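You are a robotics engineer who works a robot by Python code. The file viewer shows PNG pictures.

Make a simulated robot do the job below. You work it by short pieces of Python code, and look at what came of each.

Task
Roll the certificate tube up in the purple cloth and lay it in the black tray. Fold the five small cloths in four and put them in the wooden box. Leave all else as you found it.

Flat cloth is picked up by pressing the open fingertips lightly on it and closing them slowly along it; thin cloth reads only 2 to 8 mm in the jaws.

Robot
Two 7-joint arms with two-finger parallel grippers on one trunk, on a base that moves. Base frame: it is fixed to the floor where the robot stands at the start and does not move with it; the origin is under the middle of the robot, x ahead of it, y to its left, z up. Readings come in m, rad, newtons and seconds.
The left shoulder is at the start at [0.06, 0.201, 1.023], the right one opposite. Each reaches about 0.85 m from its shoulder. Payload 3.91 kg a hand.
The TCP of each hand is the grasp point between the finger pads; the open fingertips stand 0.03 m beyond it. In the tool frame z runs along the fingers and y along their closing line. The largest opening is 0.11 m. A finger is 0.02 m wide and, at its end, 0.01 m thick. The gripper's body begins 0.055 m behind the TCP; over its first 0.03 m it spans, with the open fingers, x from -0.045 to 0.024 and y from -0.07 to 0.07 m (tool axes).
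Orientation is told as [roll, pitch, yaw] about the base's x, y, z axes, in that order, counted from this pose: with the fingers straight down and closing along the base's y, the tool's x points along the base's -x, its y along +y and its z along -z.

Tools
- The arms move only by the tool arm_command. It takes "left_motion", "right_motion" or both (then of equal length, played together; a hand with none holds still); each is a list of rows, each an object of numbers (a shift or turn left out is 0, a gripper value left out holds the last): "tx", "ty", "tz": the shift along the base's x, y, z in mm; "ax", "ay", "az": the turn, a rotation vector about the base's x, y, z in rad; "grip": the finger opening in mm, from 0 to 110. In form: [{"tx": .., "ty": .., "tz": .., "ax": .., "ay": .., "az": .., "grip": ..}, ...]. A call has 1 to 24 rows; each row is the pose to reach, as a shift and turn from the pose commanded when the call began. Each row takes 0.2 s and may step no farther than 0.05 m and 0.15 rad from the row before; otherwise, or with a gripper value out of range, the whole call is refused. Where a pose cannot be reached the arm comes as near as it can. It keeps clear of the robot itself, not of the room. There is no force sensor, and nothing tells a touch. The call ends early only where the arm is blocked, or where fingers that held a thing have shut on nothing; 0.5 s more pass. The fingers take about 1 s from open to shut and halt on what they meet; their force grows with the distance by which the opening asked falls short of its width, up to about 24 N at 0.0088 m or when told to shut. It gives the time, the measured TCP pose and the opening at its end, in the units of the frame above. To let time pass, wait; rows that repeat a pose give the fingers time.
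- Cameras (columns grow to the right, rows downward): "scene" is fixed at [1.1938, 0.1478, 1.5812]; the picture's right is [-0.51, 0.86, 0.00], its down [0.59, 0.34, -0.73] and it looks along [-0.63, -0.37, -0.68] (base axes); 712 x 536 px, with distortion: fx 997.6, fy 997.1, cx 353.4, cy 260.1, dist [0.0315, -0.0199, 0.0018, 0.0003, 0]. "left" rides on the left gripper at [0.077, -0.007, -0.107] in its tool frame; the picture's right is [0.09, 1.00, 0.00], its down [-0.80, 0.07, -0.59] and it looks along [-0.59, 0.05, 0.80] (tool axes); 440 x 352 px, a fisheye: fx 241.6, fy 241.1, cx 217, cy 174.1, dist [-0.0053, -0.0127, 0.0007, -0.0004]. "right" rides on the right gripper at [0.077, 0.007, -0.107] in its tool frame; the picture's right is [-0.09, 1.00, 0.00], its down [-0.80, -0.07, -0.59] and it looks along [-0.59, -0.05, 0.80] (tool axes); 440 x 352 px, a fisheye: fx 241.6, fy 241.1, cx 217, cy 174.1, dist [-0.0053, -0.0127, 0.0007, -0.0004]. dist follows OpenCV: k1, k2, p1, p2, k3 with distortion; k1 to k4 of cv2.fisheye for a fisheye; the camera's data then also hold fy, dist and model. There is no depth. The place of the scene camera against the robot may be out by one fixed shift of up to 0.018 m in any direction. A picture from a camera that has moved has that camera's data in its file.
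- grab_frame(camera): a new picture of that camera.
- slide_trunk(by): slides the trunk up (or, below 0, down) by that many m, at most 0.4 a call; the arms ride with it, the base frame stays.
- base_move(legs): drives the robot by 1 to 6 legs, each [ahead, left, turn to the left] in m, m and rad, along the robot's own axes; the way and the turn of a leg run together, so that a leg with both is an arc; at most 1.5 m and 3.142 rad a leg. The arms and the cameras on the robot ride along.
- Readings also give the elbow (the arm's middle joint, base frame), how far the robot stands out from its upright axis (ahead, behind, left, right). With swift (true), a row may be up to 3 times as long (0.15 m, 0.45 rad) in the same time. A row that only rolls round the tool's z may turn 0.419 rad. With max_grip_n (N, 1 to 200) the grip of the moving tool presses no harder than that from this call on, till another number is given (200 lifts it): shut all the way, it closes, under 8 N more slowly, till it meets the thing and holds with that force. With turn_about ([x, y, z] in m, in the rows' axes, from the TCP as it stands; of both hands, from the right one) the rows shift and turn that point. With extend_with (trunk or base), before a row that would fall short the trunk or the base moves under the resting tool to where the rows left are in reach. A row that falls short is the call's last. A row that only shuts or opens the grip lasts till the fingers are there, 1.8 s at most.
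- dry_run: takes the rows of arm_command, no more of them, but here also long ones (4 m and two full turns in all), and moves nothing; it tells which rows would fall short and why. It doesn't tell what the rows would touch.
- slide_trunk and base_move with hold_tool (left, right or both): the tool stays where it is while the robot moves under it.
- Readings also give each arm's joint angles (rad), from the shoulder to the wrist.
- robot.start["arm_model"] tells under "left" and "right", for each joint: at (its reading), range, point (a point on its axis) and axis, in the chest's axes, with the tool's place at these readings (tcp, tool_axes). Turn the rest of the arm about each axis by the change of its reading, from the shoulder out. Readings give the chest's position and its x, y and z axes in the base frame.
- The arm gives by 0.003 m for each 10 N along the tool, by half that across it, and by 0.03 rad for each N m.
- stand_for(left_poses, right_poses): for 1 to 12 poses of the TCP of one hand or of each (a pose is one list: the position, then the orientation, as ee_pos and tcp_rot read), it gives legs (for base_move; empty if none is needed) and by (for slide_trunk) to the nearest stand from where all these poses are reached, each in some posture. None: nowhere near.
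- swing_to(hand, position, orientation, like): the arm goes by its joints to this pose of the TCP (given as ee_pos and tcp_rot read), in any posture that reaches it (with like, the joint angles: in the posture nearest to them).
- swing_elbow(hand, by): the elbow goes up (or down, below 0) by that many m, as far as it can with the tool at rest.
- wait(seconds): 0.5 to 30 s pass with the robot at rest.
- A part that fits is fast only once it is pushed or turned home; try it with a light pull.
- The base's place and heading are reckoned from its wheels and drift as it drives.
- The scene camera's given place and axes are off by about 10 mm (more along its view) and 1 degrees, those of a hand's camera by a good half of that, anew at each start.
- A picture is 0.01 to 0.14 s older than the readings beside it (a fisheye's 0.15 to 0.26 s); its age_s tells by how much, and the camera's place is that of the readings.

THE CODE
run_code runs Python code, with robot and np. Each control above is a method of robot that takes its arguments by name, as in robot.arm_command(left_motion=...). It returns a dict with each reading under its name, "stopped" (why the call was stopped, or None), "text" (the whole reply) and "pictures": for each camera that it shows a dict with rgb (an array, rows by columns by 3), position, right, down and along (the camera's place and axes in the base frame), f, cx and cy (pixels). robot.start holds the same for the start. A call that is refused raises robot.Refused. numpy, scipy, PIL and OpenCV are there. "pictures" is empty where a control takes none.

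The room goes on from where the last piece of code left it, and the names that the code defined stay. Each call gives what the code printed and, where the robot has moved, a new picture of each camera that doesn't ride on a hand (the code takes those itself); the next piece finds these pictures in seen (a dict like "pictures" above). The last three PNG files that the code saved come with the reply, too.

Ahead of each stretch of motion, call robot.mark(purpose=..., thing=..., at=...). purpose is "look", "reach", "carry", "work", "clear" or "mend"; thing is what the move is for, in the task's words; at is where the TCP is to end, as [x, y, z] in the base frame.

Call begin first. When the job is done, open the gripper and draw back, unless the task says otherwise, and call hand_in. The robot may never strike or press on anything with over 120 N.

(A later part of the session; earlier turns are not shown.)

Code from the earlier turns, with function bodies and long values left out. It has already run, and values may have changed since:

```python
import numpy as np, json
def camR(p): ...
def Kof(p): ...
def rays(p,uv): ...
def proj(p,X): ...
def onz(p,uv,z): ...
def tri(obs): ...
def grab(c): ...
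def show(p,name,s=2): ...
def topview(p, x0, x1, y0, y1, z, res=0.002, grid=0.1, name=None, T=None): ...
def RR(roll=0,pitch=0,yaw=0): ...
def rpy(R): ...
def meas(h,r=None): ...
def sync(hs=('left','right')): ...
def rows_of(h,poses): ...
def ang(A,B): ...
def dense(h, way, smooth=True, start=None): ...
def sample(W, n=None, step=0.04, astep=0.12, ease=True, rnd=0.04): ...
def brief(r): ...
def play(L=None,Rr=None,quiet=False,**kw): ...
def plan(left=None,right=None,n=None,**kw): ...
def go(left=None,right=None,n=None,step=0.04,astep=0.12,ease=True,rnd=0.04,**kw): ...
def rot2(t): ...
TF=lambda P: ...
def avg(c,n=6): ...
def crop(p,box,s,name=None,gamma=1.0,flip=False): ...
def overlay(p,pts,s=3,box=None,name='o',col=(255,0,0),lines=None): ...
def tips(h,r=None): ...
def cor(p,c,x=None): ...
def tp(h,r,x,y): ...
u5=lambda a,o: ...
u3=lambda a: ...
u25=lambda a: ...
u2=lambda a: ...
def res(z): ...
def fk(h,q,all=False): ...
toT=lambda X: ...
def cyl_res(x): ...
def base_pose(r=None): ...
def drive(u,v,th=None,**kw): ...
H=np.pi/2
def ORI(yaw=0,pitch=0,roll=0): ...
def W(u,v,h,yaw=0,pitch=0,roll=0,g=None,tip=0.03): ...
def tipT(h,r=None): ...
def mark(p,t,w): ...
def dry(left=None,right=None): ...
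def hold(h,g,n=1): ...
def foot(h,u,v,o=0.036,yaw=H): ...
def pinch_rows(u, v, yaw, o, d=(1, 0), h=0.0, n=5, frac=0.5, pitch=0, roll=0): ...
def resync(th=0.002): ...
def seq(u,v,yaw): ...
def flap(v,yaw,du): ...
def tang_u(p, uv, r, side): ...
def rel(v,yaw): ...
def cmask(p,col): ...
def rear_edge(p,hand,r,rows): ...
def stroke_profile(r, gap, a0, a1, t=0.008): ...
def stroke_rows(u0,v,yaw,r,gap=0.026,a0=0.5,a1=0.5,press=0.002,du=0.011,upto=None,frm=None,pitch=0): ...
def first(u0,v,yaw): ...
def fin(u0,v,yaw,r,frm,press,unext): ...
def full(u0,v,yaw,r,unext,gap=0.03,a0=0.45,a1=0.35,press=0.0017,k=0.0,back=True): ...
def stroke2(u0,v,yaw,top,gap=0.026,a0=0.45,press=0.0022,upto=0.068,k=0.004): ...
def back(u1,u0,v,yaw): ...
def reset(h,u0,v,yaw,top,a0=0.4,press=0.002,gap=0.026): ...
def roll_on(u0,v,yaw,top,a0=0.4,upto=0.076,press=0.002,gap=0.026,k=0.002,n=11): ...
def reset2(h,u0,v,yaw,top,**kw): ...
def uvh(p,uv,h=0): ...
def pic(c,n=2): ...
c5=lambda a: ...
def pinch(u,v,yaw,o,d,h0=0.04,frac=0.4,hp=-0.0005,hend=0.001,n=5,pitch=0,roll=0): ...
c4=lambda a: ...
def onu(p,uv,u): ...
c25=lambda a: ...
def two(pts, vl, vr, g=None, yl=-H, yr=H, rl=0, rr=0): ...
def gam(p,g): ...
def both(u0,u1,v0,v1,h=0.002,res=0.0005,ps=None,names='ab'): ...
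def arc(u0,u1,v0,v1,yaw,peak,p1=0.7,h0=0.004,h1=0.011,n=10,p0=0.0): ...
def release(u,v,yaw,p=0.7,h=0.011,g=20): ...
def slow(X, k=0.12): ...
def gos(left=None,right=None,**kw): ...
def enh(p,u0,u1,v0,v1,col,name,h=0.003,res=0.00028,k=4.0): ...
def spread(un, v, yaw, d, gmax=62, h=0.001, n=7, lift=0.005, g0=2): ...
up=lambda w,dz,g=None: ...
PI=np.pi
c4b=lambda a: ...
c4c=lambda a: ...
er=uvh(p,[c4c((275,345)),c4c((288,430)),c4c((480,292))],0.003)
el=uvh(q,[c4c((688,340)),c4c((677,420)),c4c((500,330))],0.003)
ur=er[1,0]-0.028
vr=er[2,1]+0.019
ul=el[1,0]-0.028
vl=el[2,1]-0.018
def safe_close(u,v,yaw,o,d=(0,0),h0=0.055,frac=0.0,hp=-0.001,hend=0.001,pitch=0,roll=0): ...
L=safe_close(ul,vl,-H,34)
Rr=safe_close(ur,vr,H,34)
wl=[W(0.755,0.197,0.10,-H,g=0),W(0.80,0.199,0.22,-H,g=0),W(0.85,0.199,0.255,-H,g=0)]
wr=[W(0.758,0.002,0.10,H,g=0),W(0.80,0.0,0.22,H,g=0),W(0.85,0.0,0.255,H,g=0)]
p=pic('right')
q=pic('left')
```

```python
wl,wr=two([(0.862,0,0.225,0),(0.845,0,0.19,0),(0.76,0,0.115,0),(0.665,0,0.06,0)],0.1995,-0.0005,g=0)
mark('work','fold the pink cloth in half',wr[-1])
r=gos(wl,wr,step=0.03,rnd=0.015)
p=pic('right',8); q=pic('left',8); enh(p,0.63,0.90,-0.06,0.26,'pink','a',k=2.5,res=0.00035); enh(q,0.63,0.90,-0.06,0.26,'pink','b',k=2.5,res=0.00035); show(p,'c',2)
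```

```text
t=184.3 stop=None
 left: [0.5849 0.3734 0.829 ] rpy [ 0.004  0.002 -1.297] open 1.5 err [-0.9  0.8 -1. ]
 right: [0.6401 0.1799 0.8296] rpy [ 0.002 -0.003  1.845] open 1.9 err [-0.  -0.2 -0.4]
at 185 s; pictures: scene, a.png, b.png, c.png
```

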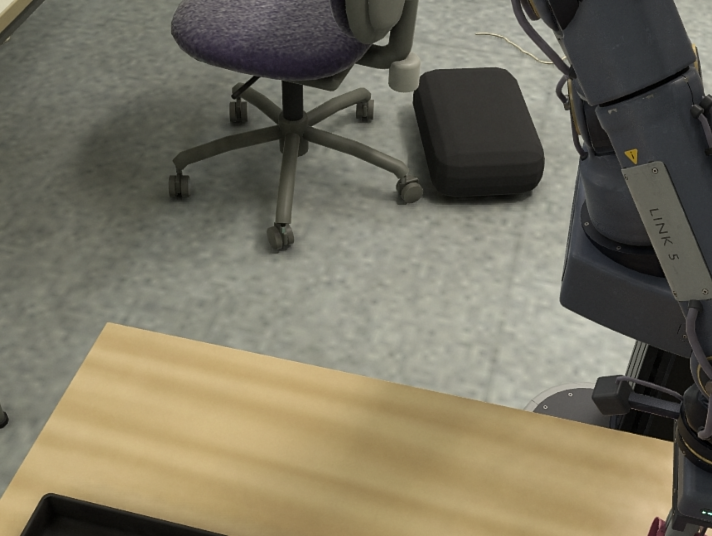

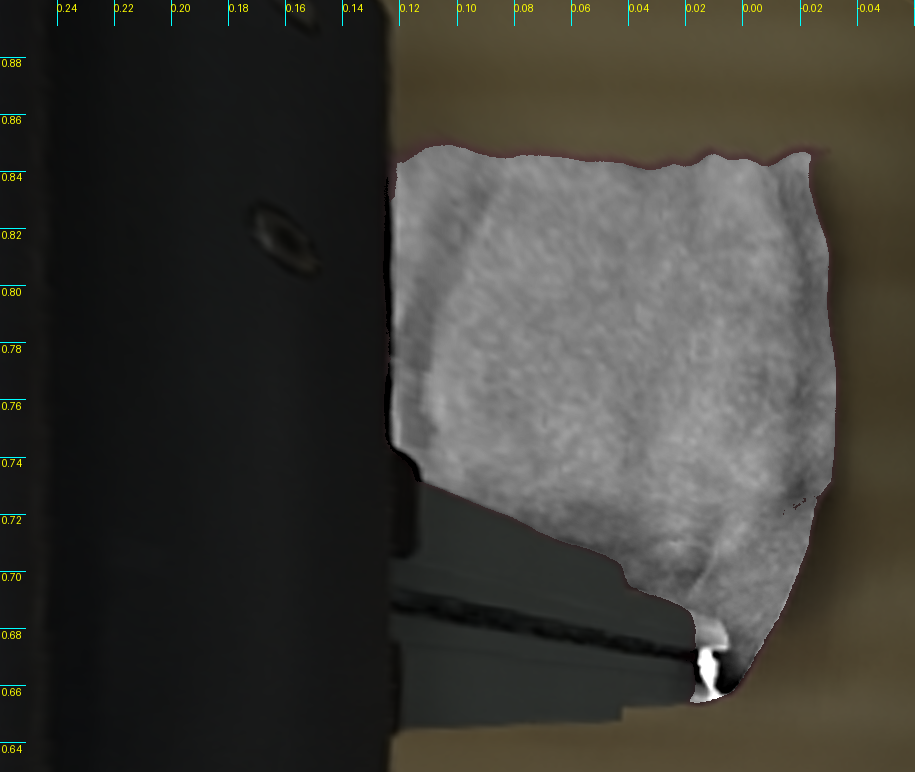

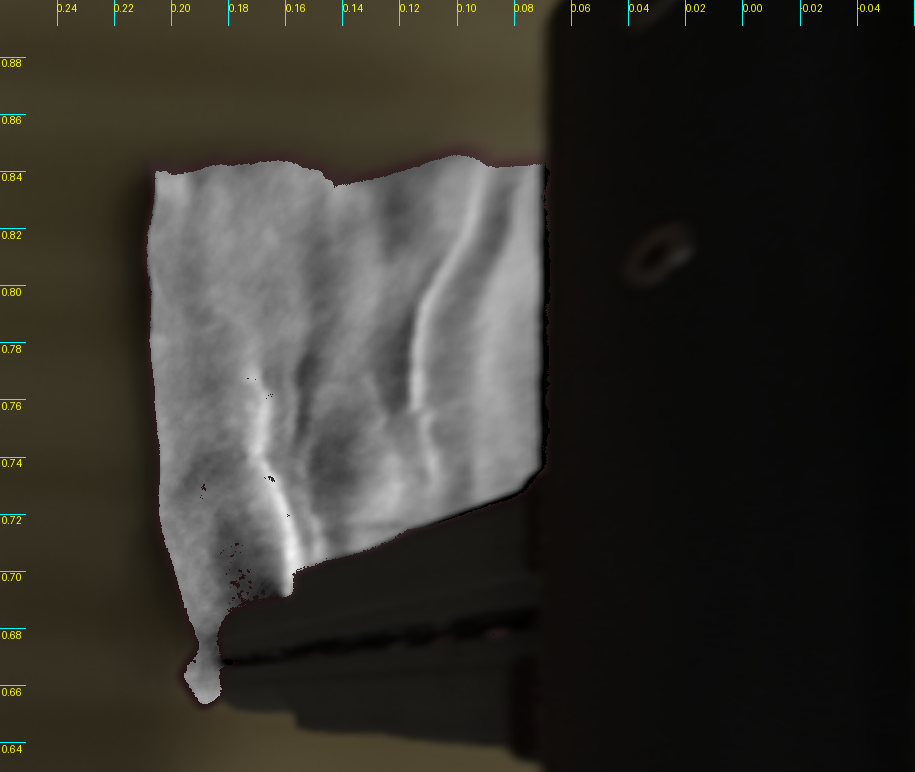

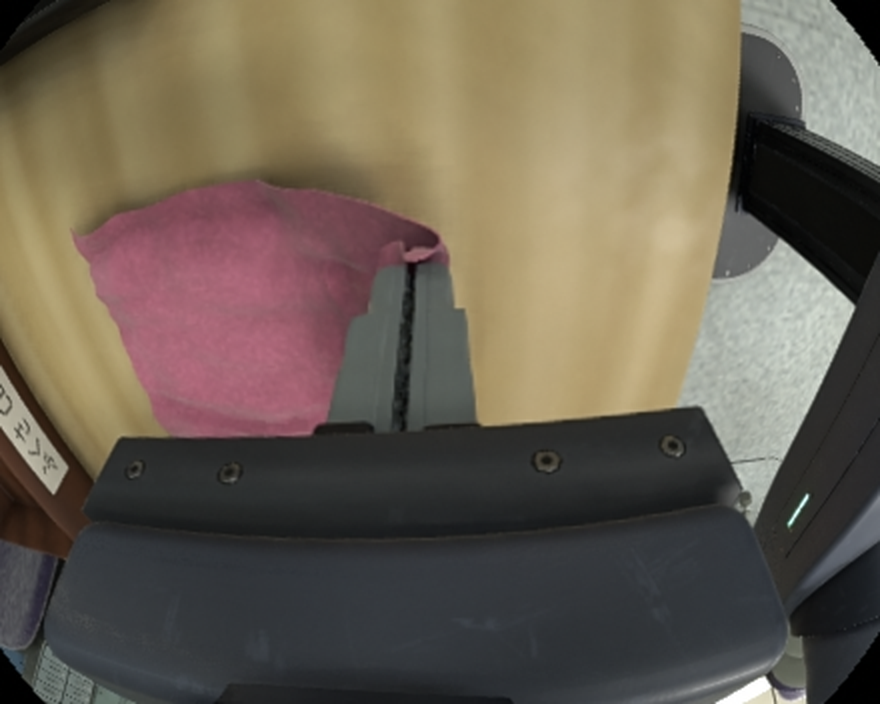

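```python
def cfold(v0,v1,yaw):
    pts=[(0.685,0.064),(0.712,0.068),(0.742,0.064),(0.768,0.05),(0.784,0.032),(0.788,0.016),(0.786,0.005),(0.786,0.0008)]
    out=[W(u,v0+(v1-v0)*min(1,(i+1)/5),h,yaw,g=0) for i,(u,h) in enumerate(pts)]
    gs=[12,20,28,36,38,38]; ss=[0,6,10,14,18,19]
    out+=[W(0.786+s/1000,v1,0.0006,yaw,g=g) for g,s in zip(gs,ss)]
    return out+[W(0.805,v1,0.008,yaw,g=38),W(0.805,v1,0.035,yaw,g=38)]
L=cfold(0.1995,0.1885,-H); Rr=cfold(-0.0005,-0.0115,H)
mark('work','fold the pink cloth in half',Rr[7])
r=play(L,Rr,quiet=True)
wl=[W(0.83,0.17,0.08,-2.0,0,g=44),W(0.85,0.11,0.09,-PI,0,g=44)]; wr=[W(0.78,-0.0,0.08,1.1,0,g=44),W(0.73,0.07,0.09,0,-0.3,g=44)]
t=dry(left=wl,right=wr); print(t)
mark('reach','middle line of the pink cloth',W(0.74,0.09,0.004,0,-0.3))
r=gos(wl,wr,astep=0.14)
p=pic('right',12); q=pic('left',12); enh(p,0.69,0.87,-0.06,0.24,'pink','a',k=4); enh(q,0.69,0.87,-0.06,0.24,'pink','b',k=4); show(gam(q,0.8),'c',2.5)
```

```text
every row is in reach
t=192.6 stop=None
 left: [0.7872 0.3373 0.859 ] rpy [-2.000e-03  3.000e-03 -2.866e+00] open 43.3 err [-1.   0.6 -1. ]
 right: [0.6745 0.2625 0.8585] rpy [-0.002 -0.3    0.276] open 44.1 err [-0.5 -0.7 -0.2]
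at 193 s; pictures: scene, a.png, b.png, c.png
```

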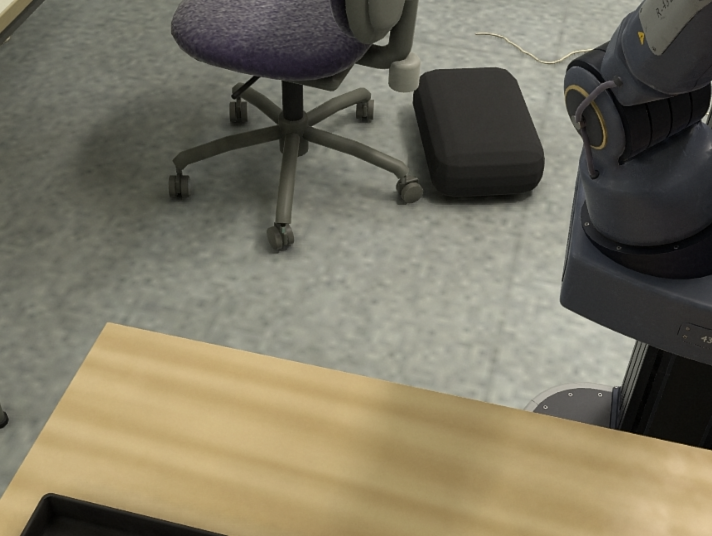

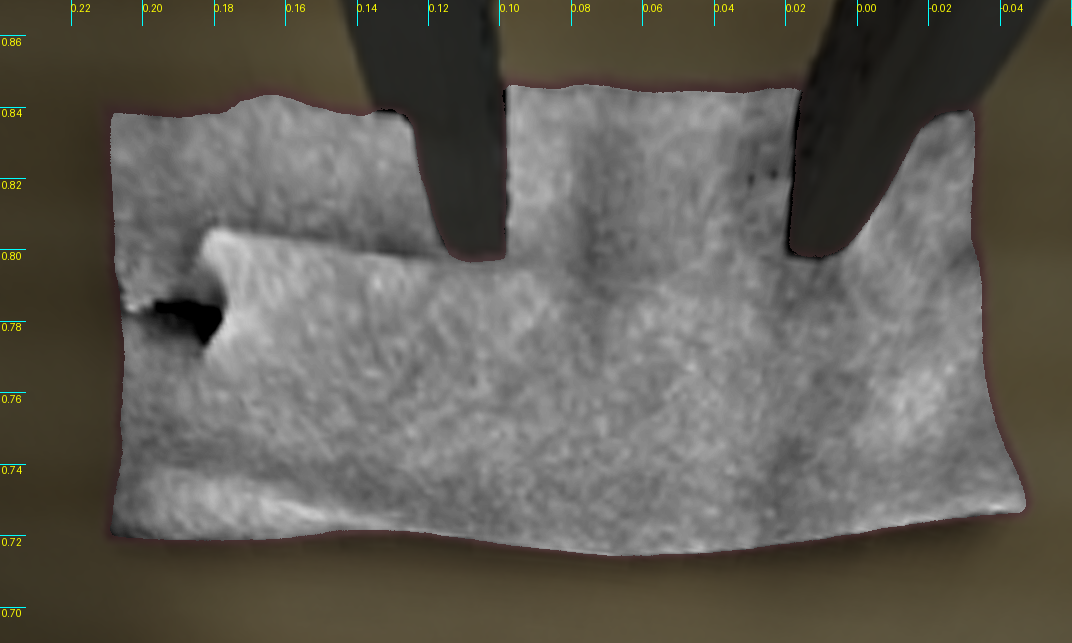

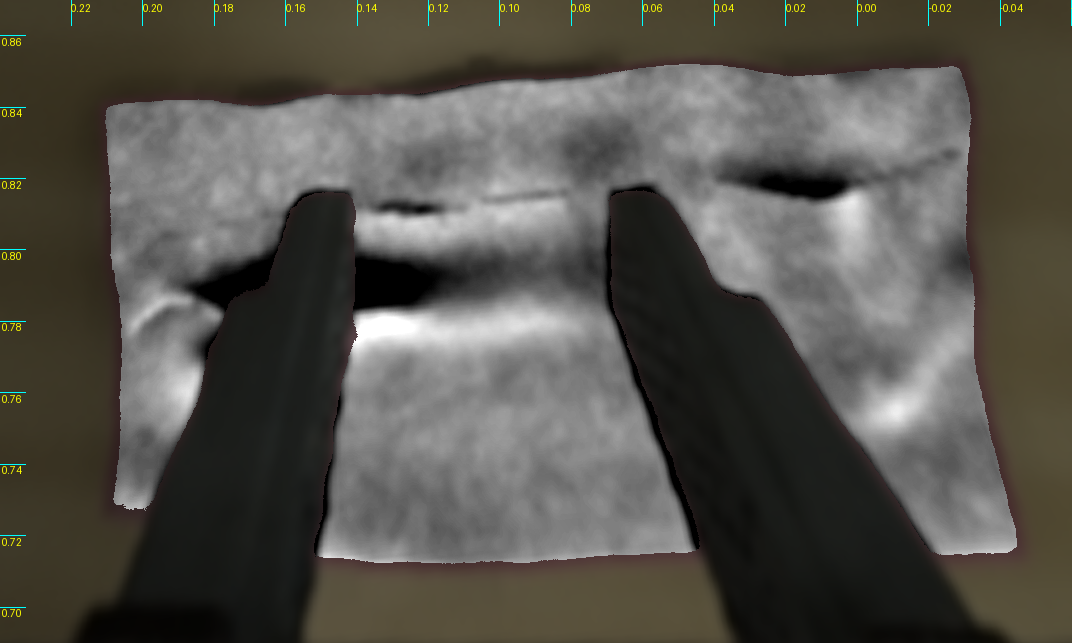

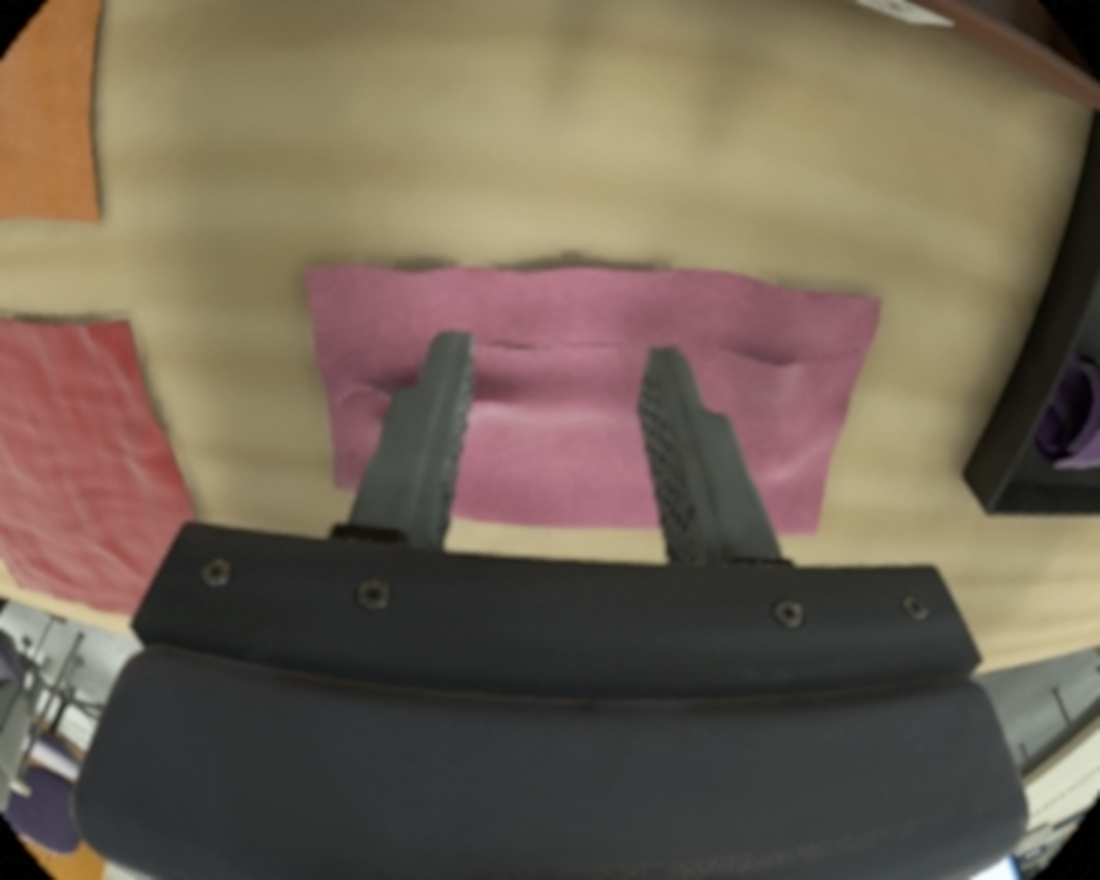

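```python
mark('mend','smooth the pink cloth',W(0.80,0.15,0.002,-PI,0))
r=gos([W(0.815,0.15,0.06,-PI,0,g=84)],[W(0.715,0.045,0.085,0,-0.35,g=44)],step=0.03)
q=pic('left',16); p=pic('right',12); enh(q,0.73,0.86,0.04,0.24,'pink','a',k=3,res=0.0002); enh(p,0.73,0.86,0.04,0.24,'pink','b',k=3,res=0.0002); crop(gam(q,0.7),(110,70,320,210),5.5,'c')
```

```text
t=194.5 stop=None
 left: [0.7432 0.366  0.829 ] rpy [-2.000e-03  2.000e-03 -2.866e+00] open 84.0 err [-0.4  0.3 -1. ]
 right: [0.6654 0.2339 0.8529] rpy [-0.004 -0.354  0.277] open 44.1 err [-0.6 -0.8 -0.3]
at 195 s; pictures: scene, a.png, b.png, c.png
```

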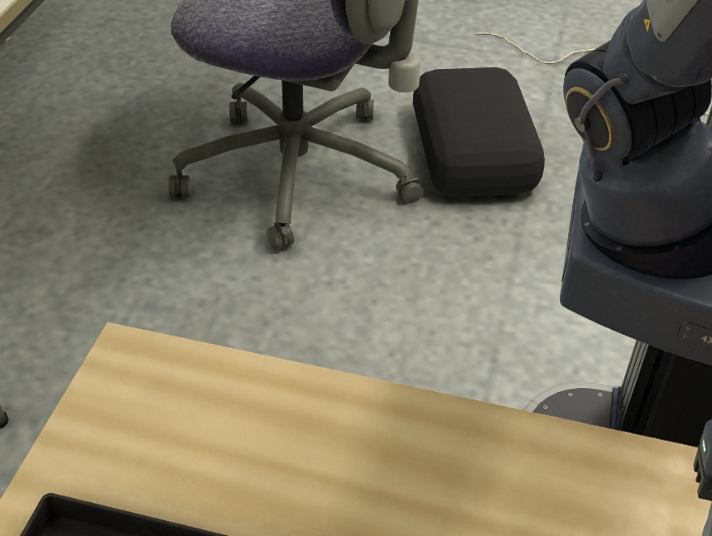

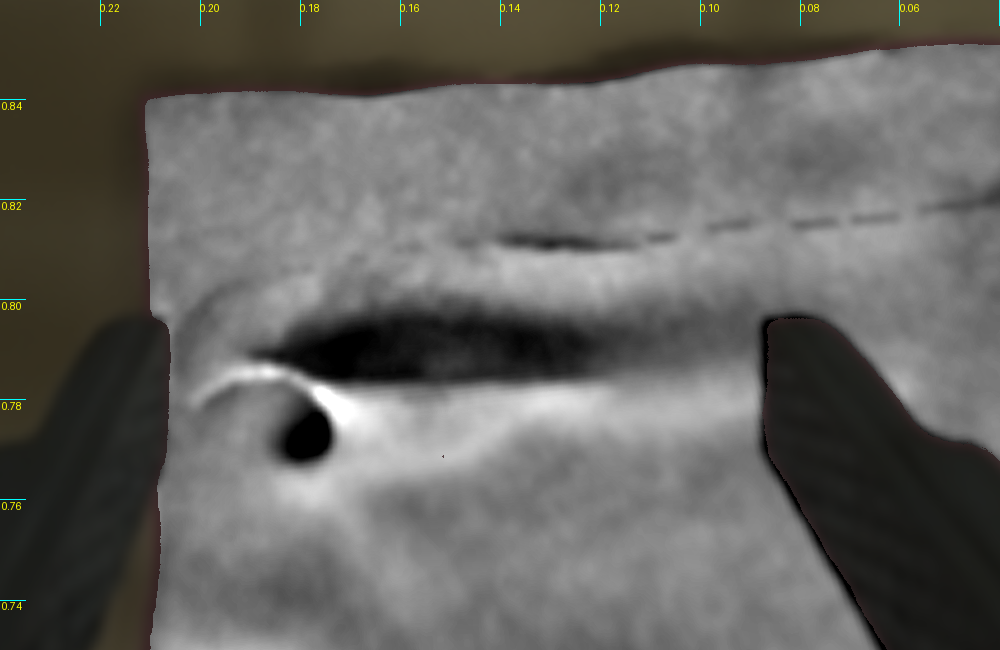

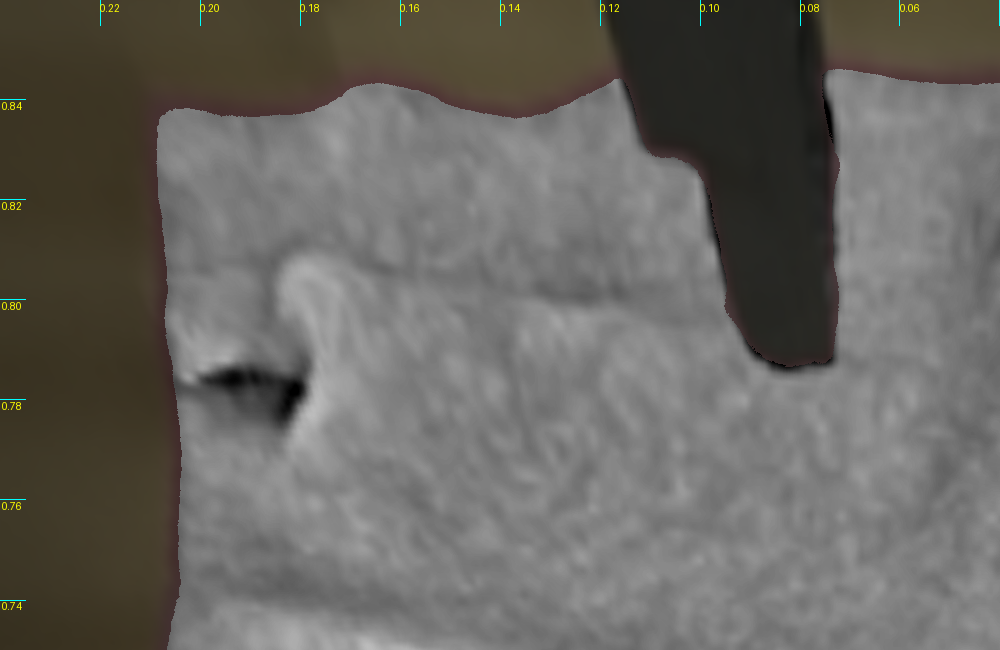

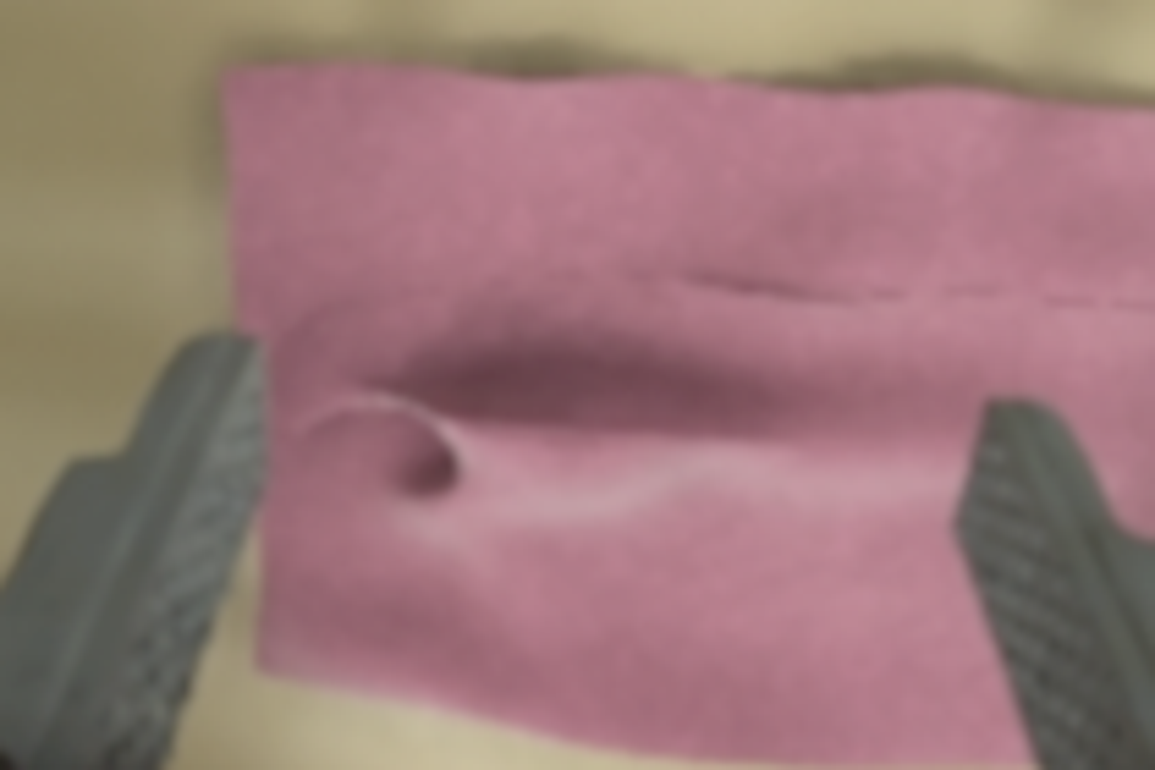

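```python
v=0.138
L=[W(0.806,v,0.035,-PI,0,g=62),W(0.803,v,0.016,-PI,0,g=62),W(0.799,v,0.007,-PI,0,g=62),W(0.797,v,0.0018,-PI,0,g=62)]+[W(u,v,0.0014,-PI,0,g=62) for u in (0.800,0.806,0.812,0.818,0.821)]+[W(0.822,v,0.01,-PI,0,g=62),W(0.828,0.125,0.04,-PI,0,g=54),W(0.835,0.10,0.065,-PI,0,g=46),W(0.836,0.092,0.07,-PI,0,g=46),W(0.836,0.091,0.07,-PI,0,g=46)]
r=play(L)
p=pic('right',12); q=pic('left',16); enh(p,0.69,0.87,-0.06,0.24,'pink','a',k=4); enh(q,0.69,0.87,-0.06,0.24,'pink','b',k=4); crop(gam(q,0.7),(90,70,380,220),4,'c')
```

```text
t=197.7 stop=None
 left: [0.7797 0.3145 0.8398] rpy [ 0.000e+00 -2.000e-03 -2.866e+00] open 46.0 err [-0.2 -0.1 -0.2]
 right: [0.6655 0.2337 0.8532] rpy [-0.002 -0.354  0.277] open 44.1 err [-0.5 -1.   0. ]
at 198 s; pictures: scene, a.png, b.png, c.png
```

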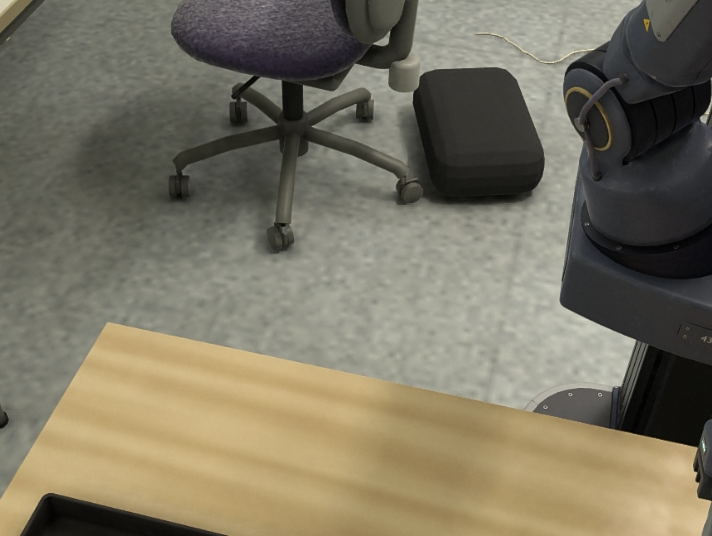

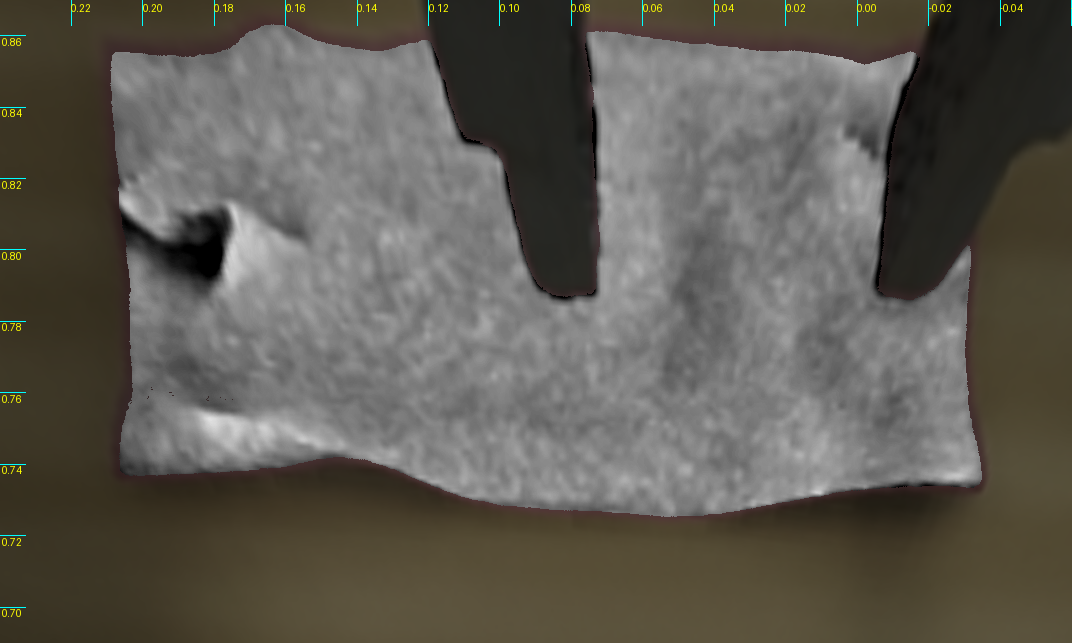

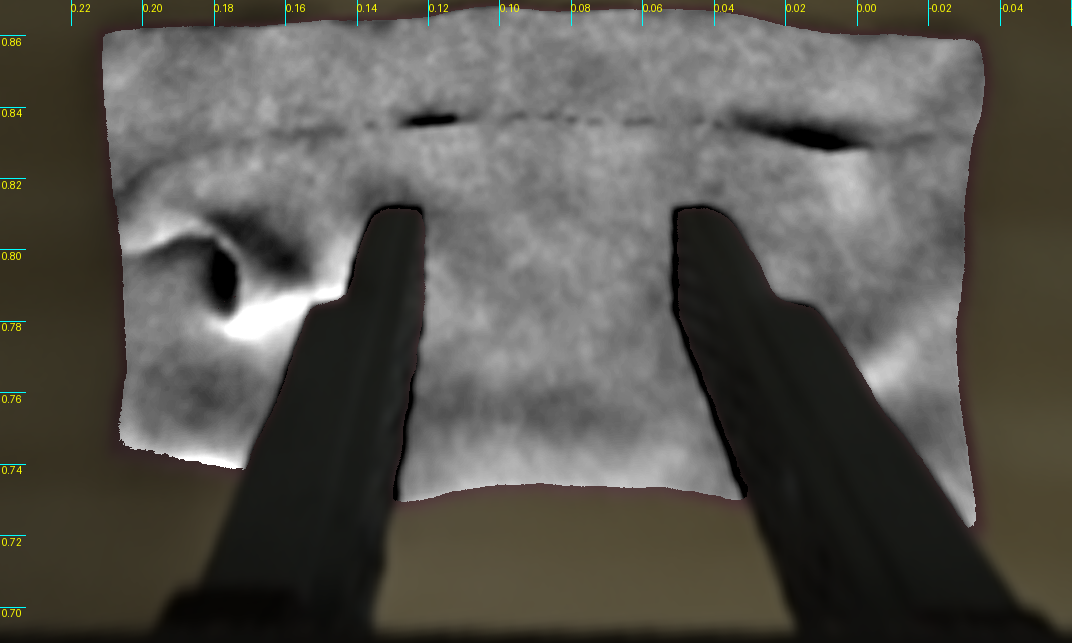

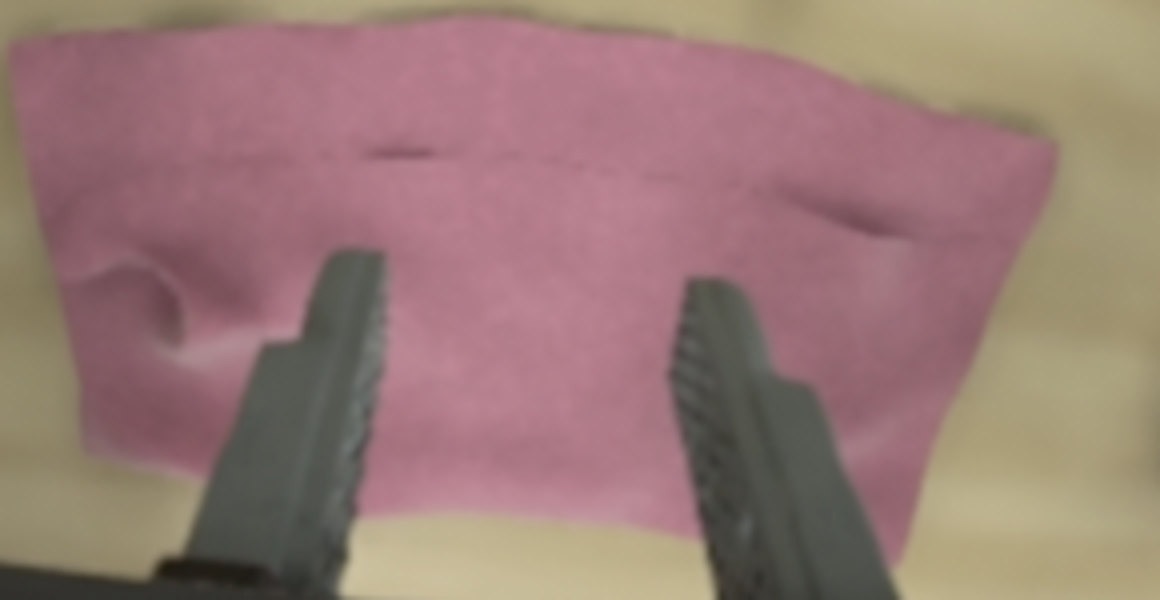

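```python
vv=0.085; b=-0.55
wl=[W(0.854,vv,0.03,-PI,0.05,g=108)]; wr=[W(0.74,0.07,0.06,0,-0.5,g=100),W(0.777,vv,0.03,0,b,g=108)]
L,Rr=plan(wl,wr,step=0.025,astep=0.08,n=5)
L+=[W(0.854,vv,h,-PI,0.05,g=108) for h in (0.012,0.004,0.0002,0.0002)]; Rr+=[W(0.777,vv,h,0,b,g=108) for h in (0.02,0.012,0.0075,0.0062)]
for u in (0.781,0.786,0.791,0.794): L.append(L[-1]); Rr.append(W(u,vv,0.0062,0,b,g=108))
t=dry(left=L,right=Rr); print(t)
if 'every row' in t:
    mark('mend','even up the layers of the pink cloth',Rr[-1])
    r=play(L,Rr); print(tipT('left'),tipT('right'))
    q=pic('left',12); p=pic('right',8); enh(q,0.69,0.89,-0.06,0.24,'pink','b',k=4); enh(p,0.69,0.89,-0.06,0.24,'pink','a',k=4); show(gam(q,0.7),'c',2.5)
```

```text
every row is in reach
t=200.6 stop=None
 left: [0.8001 0.3146 0.7719] rpy [ 2.000e-03 -4.500e-02 -2.866e+00] open 107.9 err [-0.2  0.5  1.7]
 right: [0.7256 0.2921 0.7723] rpy [ 0.002 -0.553  0.276] open 107.9 err [-0.4 -1.1  0.5]
[0.85411556 0.08545346 0.00193043] [0.79341176 0.0841657  0.00677147]
at 201 s; pictures: scene, b.png, a.png, c.png
```

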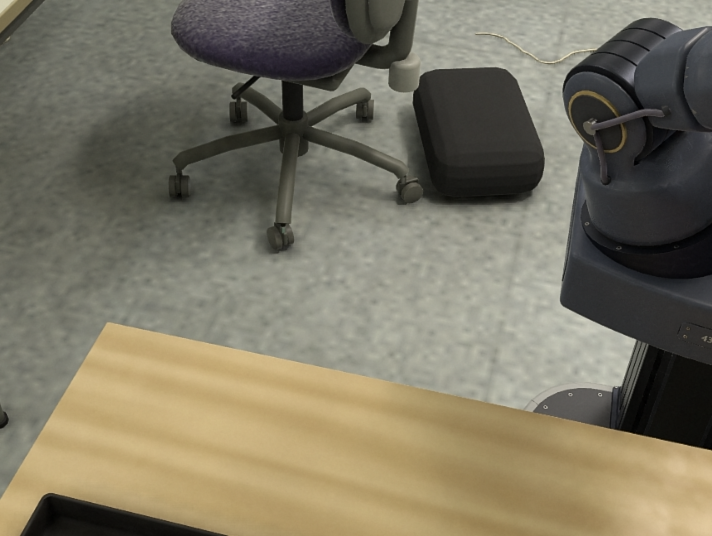

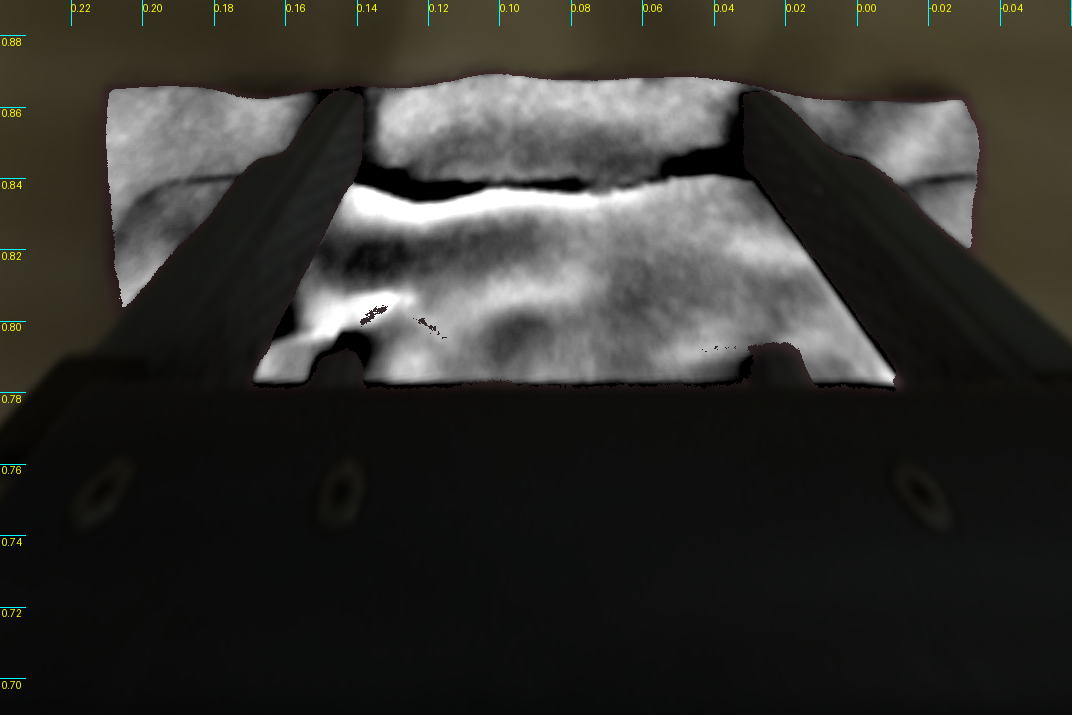

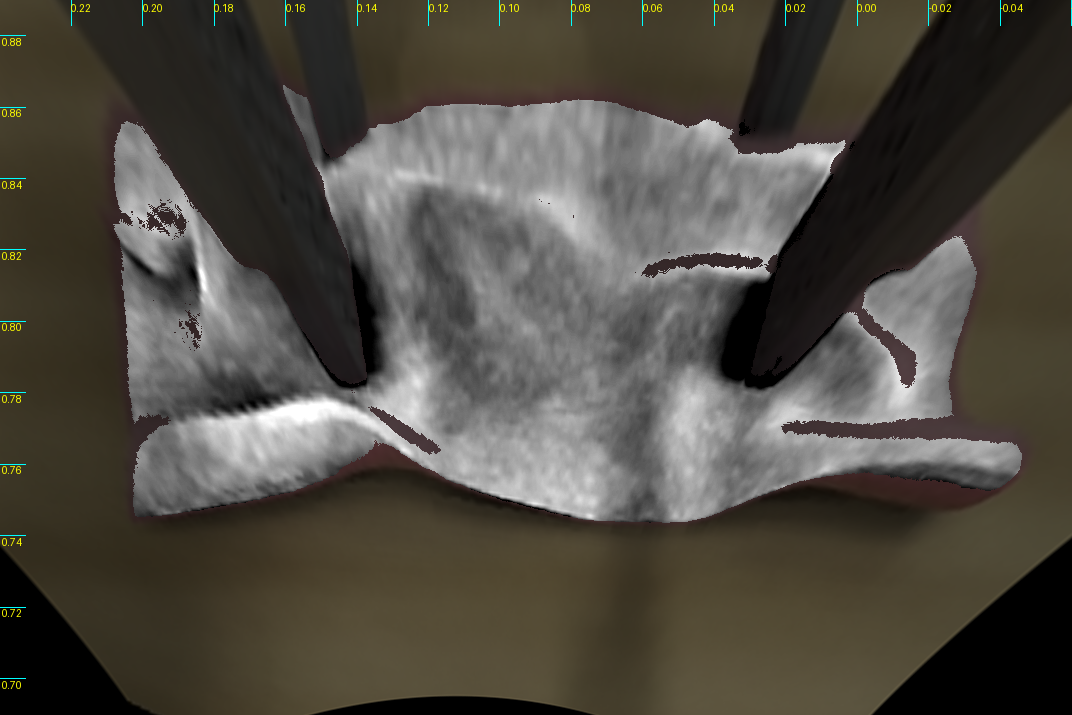

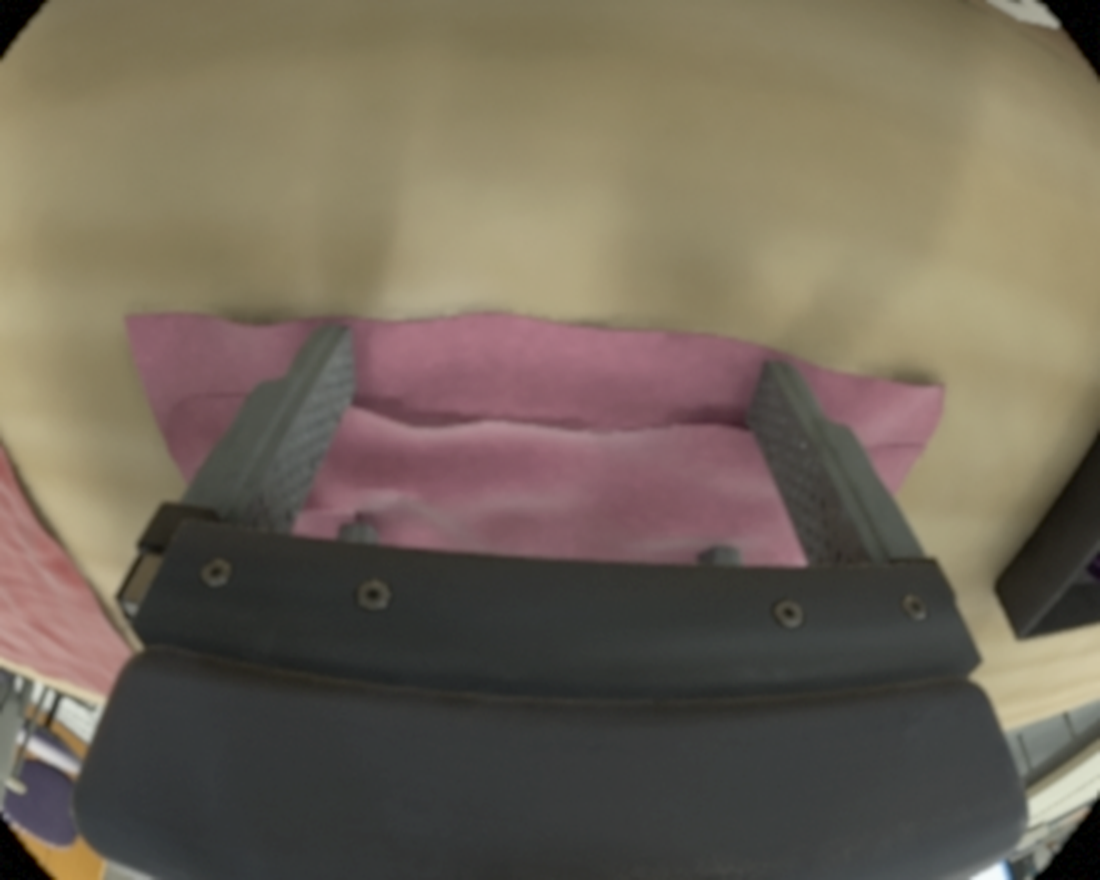

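```python
L=[W(0.860,vv,0.008,-PI,0.05,g=108),W(0.868,vv,0.022,-PI,0.05,g=100),W(0.868,vv,0.04,-PI,0.03,g=80),W(0.866,vv,0.055,-PI,0,g=60),W(0.864,0.088,0.065,-PI,0,g=46),W(0.862,0.088,0.068,-PI,0,g=46),W(0.862,0.088,0.07,-PI,0,g=46)]
Rr=[W(0.794,vv,0.0062,0,b,g=108)]*2+[W(0.794,vv,0.016,0,b,g=108),W(0.785,vv,0.04,0,-0.5,g=85),W(0.765,0.088,0.06,0,-0.42,g=55),W(0.752,0.088,0.068,0,-0.36,g=46),W(0.75,0.088,0.07,0,-0.35,g=46)]
mark('reach','middle line of the pink cloth',W(0.755,0.088,0.004,0,-0.3))
r=play(L,Rr)
q=pic('left',16); p=pic('right',12); enh(q,0.69,0.89,-0.06,0.24,'pink','b',k=4); enh(p,0.69,0.89,-0.06,0.24,'pink','a',k=4); show(gam(q,0.7),'c',2.5)
```

```text
t=202.5 stop=None
 left: [0.8057 0.3187 0.84  ] rpy [ 0.000e+00 -2.000e-03 -2.866e+00] open 46.0 err [-0.  -0.1 -0. ]
 right: [0.6873 0.2843 0.8381] rpy [-0.002 -0.354  0.277] open 45.6 err [-0.7 -1.3 -0.1]
at 202 s; pictures: scene, b.png, a.png, c.png
```

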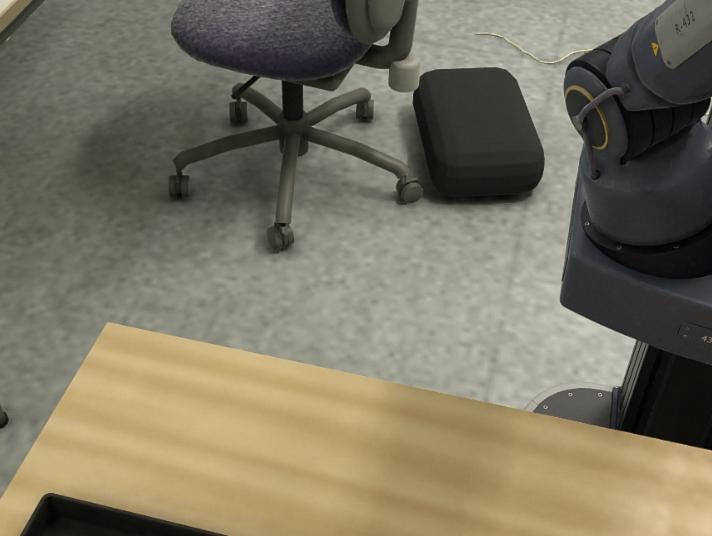

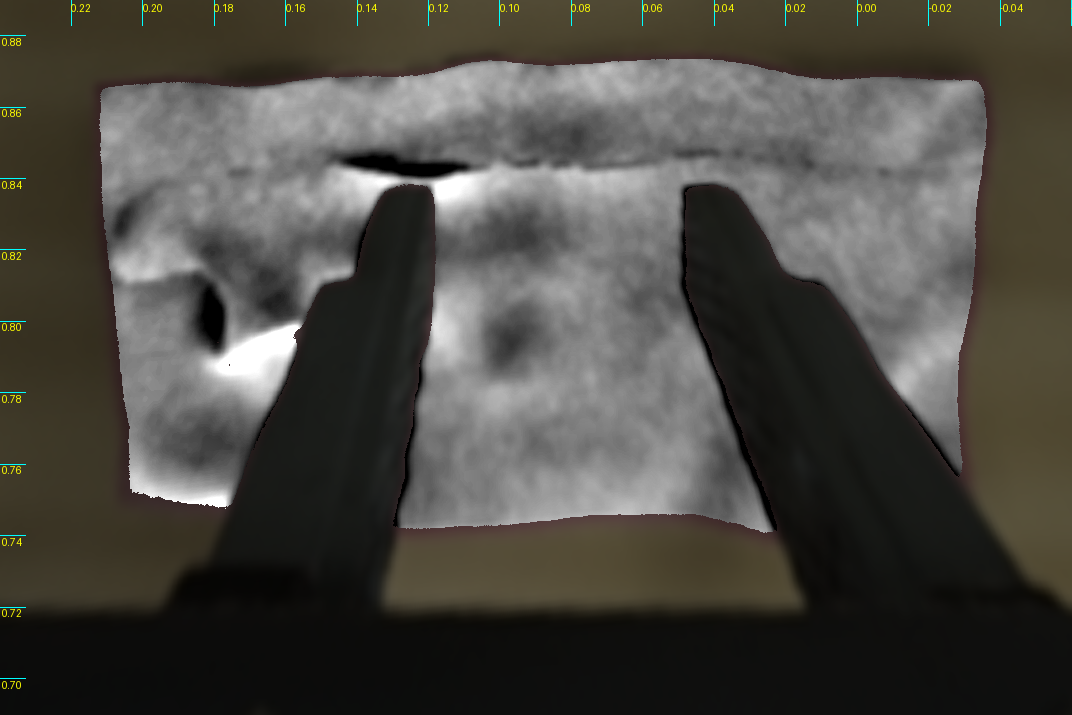

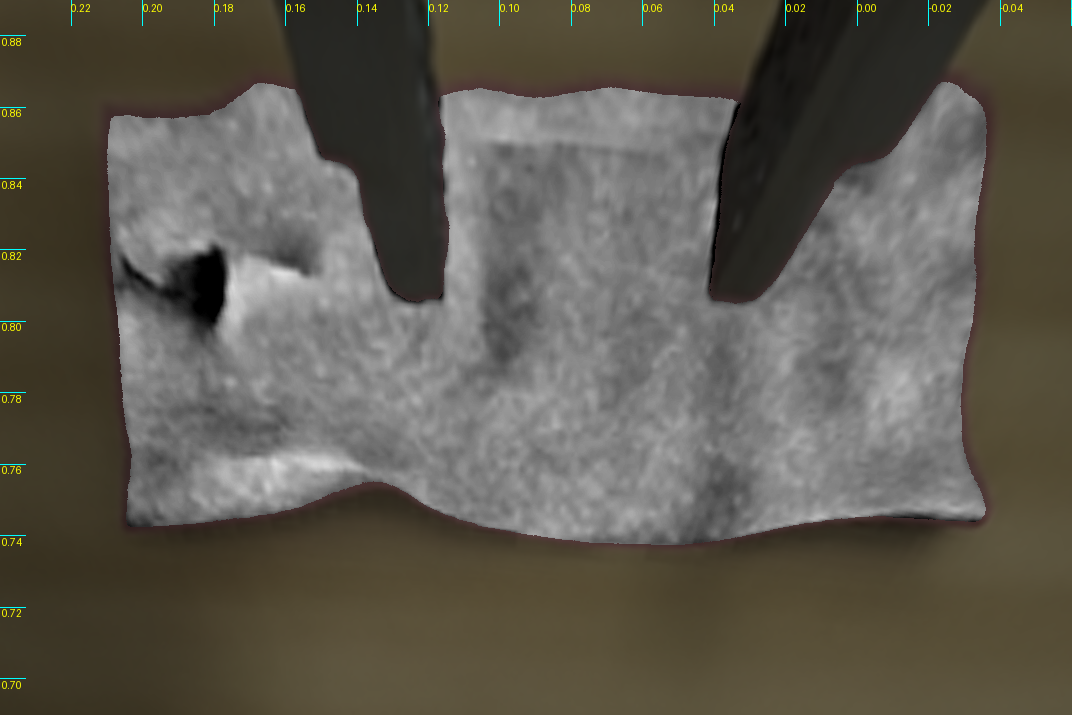

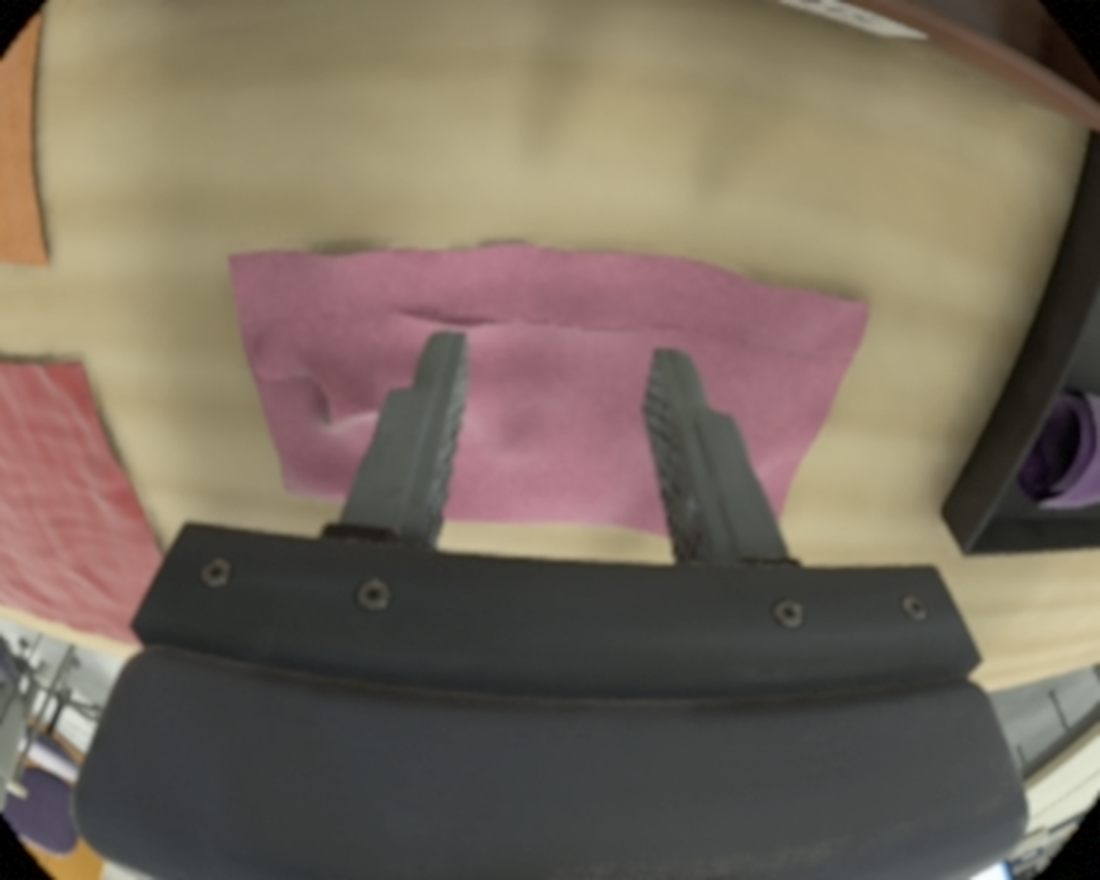

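```python
vm=0.088; uF,uN=0.849,0.757
def close2(u,v,yaw,pitch,roll,o,hc,h0,press=0.0022):
    hs=[h for h in (0.045,0.022) if h<h0-0.01]+[hc+0.007,hc+0.001,hc-press]
    return [W(u,v,h,yaw,pitch,roll,g=o) for h in hs]+[W(u,v,hc-press,yaw,pitch,roll,g=g) for g in (o*0.78,o*0.56,o*0.34,0,0,0)]+[W(u,v,hc,yaw,pitch,roll,g=0)]
L=close2(uF,vm,-PI,0,0,44,0.0014,0.07); Rr=close2(uN,vm,0,-0.3,0,44,0.0044,0.07)
mark('work','pinch the pink cloth at its middle line',Rr[-1])
r=play(L,Rr)
if not r['stopped']:
    hs=(0.012,0.024,0.033,0.035)
    r=play([W(uF-0.001,vm,h,-PI,0.15*h/0.035,g=0) for h in hs],[W(uN+0.001,vm,h,0,-0.28,g=0) for h in hs])
p=pic('right',4); q=pic('left',4)
crop(gam(q,0.6),(65,45,385,235),3.5,'a'); crop(gam(p,0.9),(55,45,375,235),3.5,'b')
```

```text
t=211.3 stop=None
 left: [0.7936 0.3154 0.772 ] rpy [ 4.000e-03  2.000e-03 -2.862e+00] open 1.9 err [0.4 0.2 0.6]
 right: [0.6958 0.2875 0.7731] rpy [ 0.003 -0.304  0.276] open 3.8 err [-0.3 -0.3  0. ]
t=212.4 stop=None
 left: [0.796  0.3157 0.8049] rpy [ 0.    -0.152 -2.866] open 1.9 err [-0.6 -0.5  0.2]
 right: [0.697  0.2871 0.8044] rpy [-0.002 -0.286  0.277] open 3.4 err [-0.6 -1.2  0.6]
at 212 s; pictures: scene, a.png, b.png
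```

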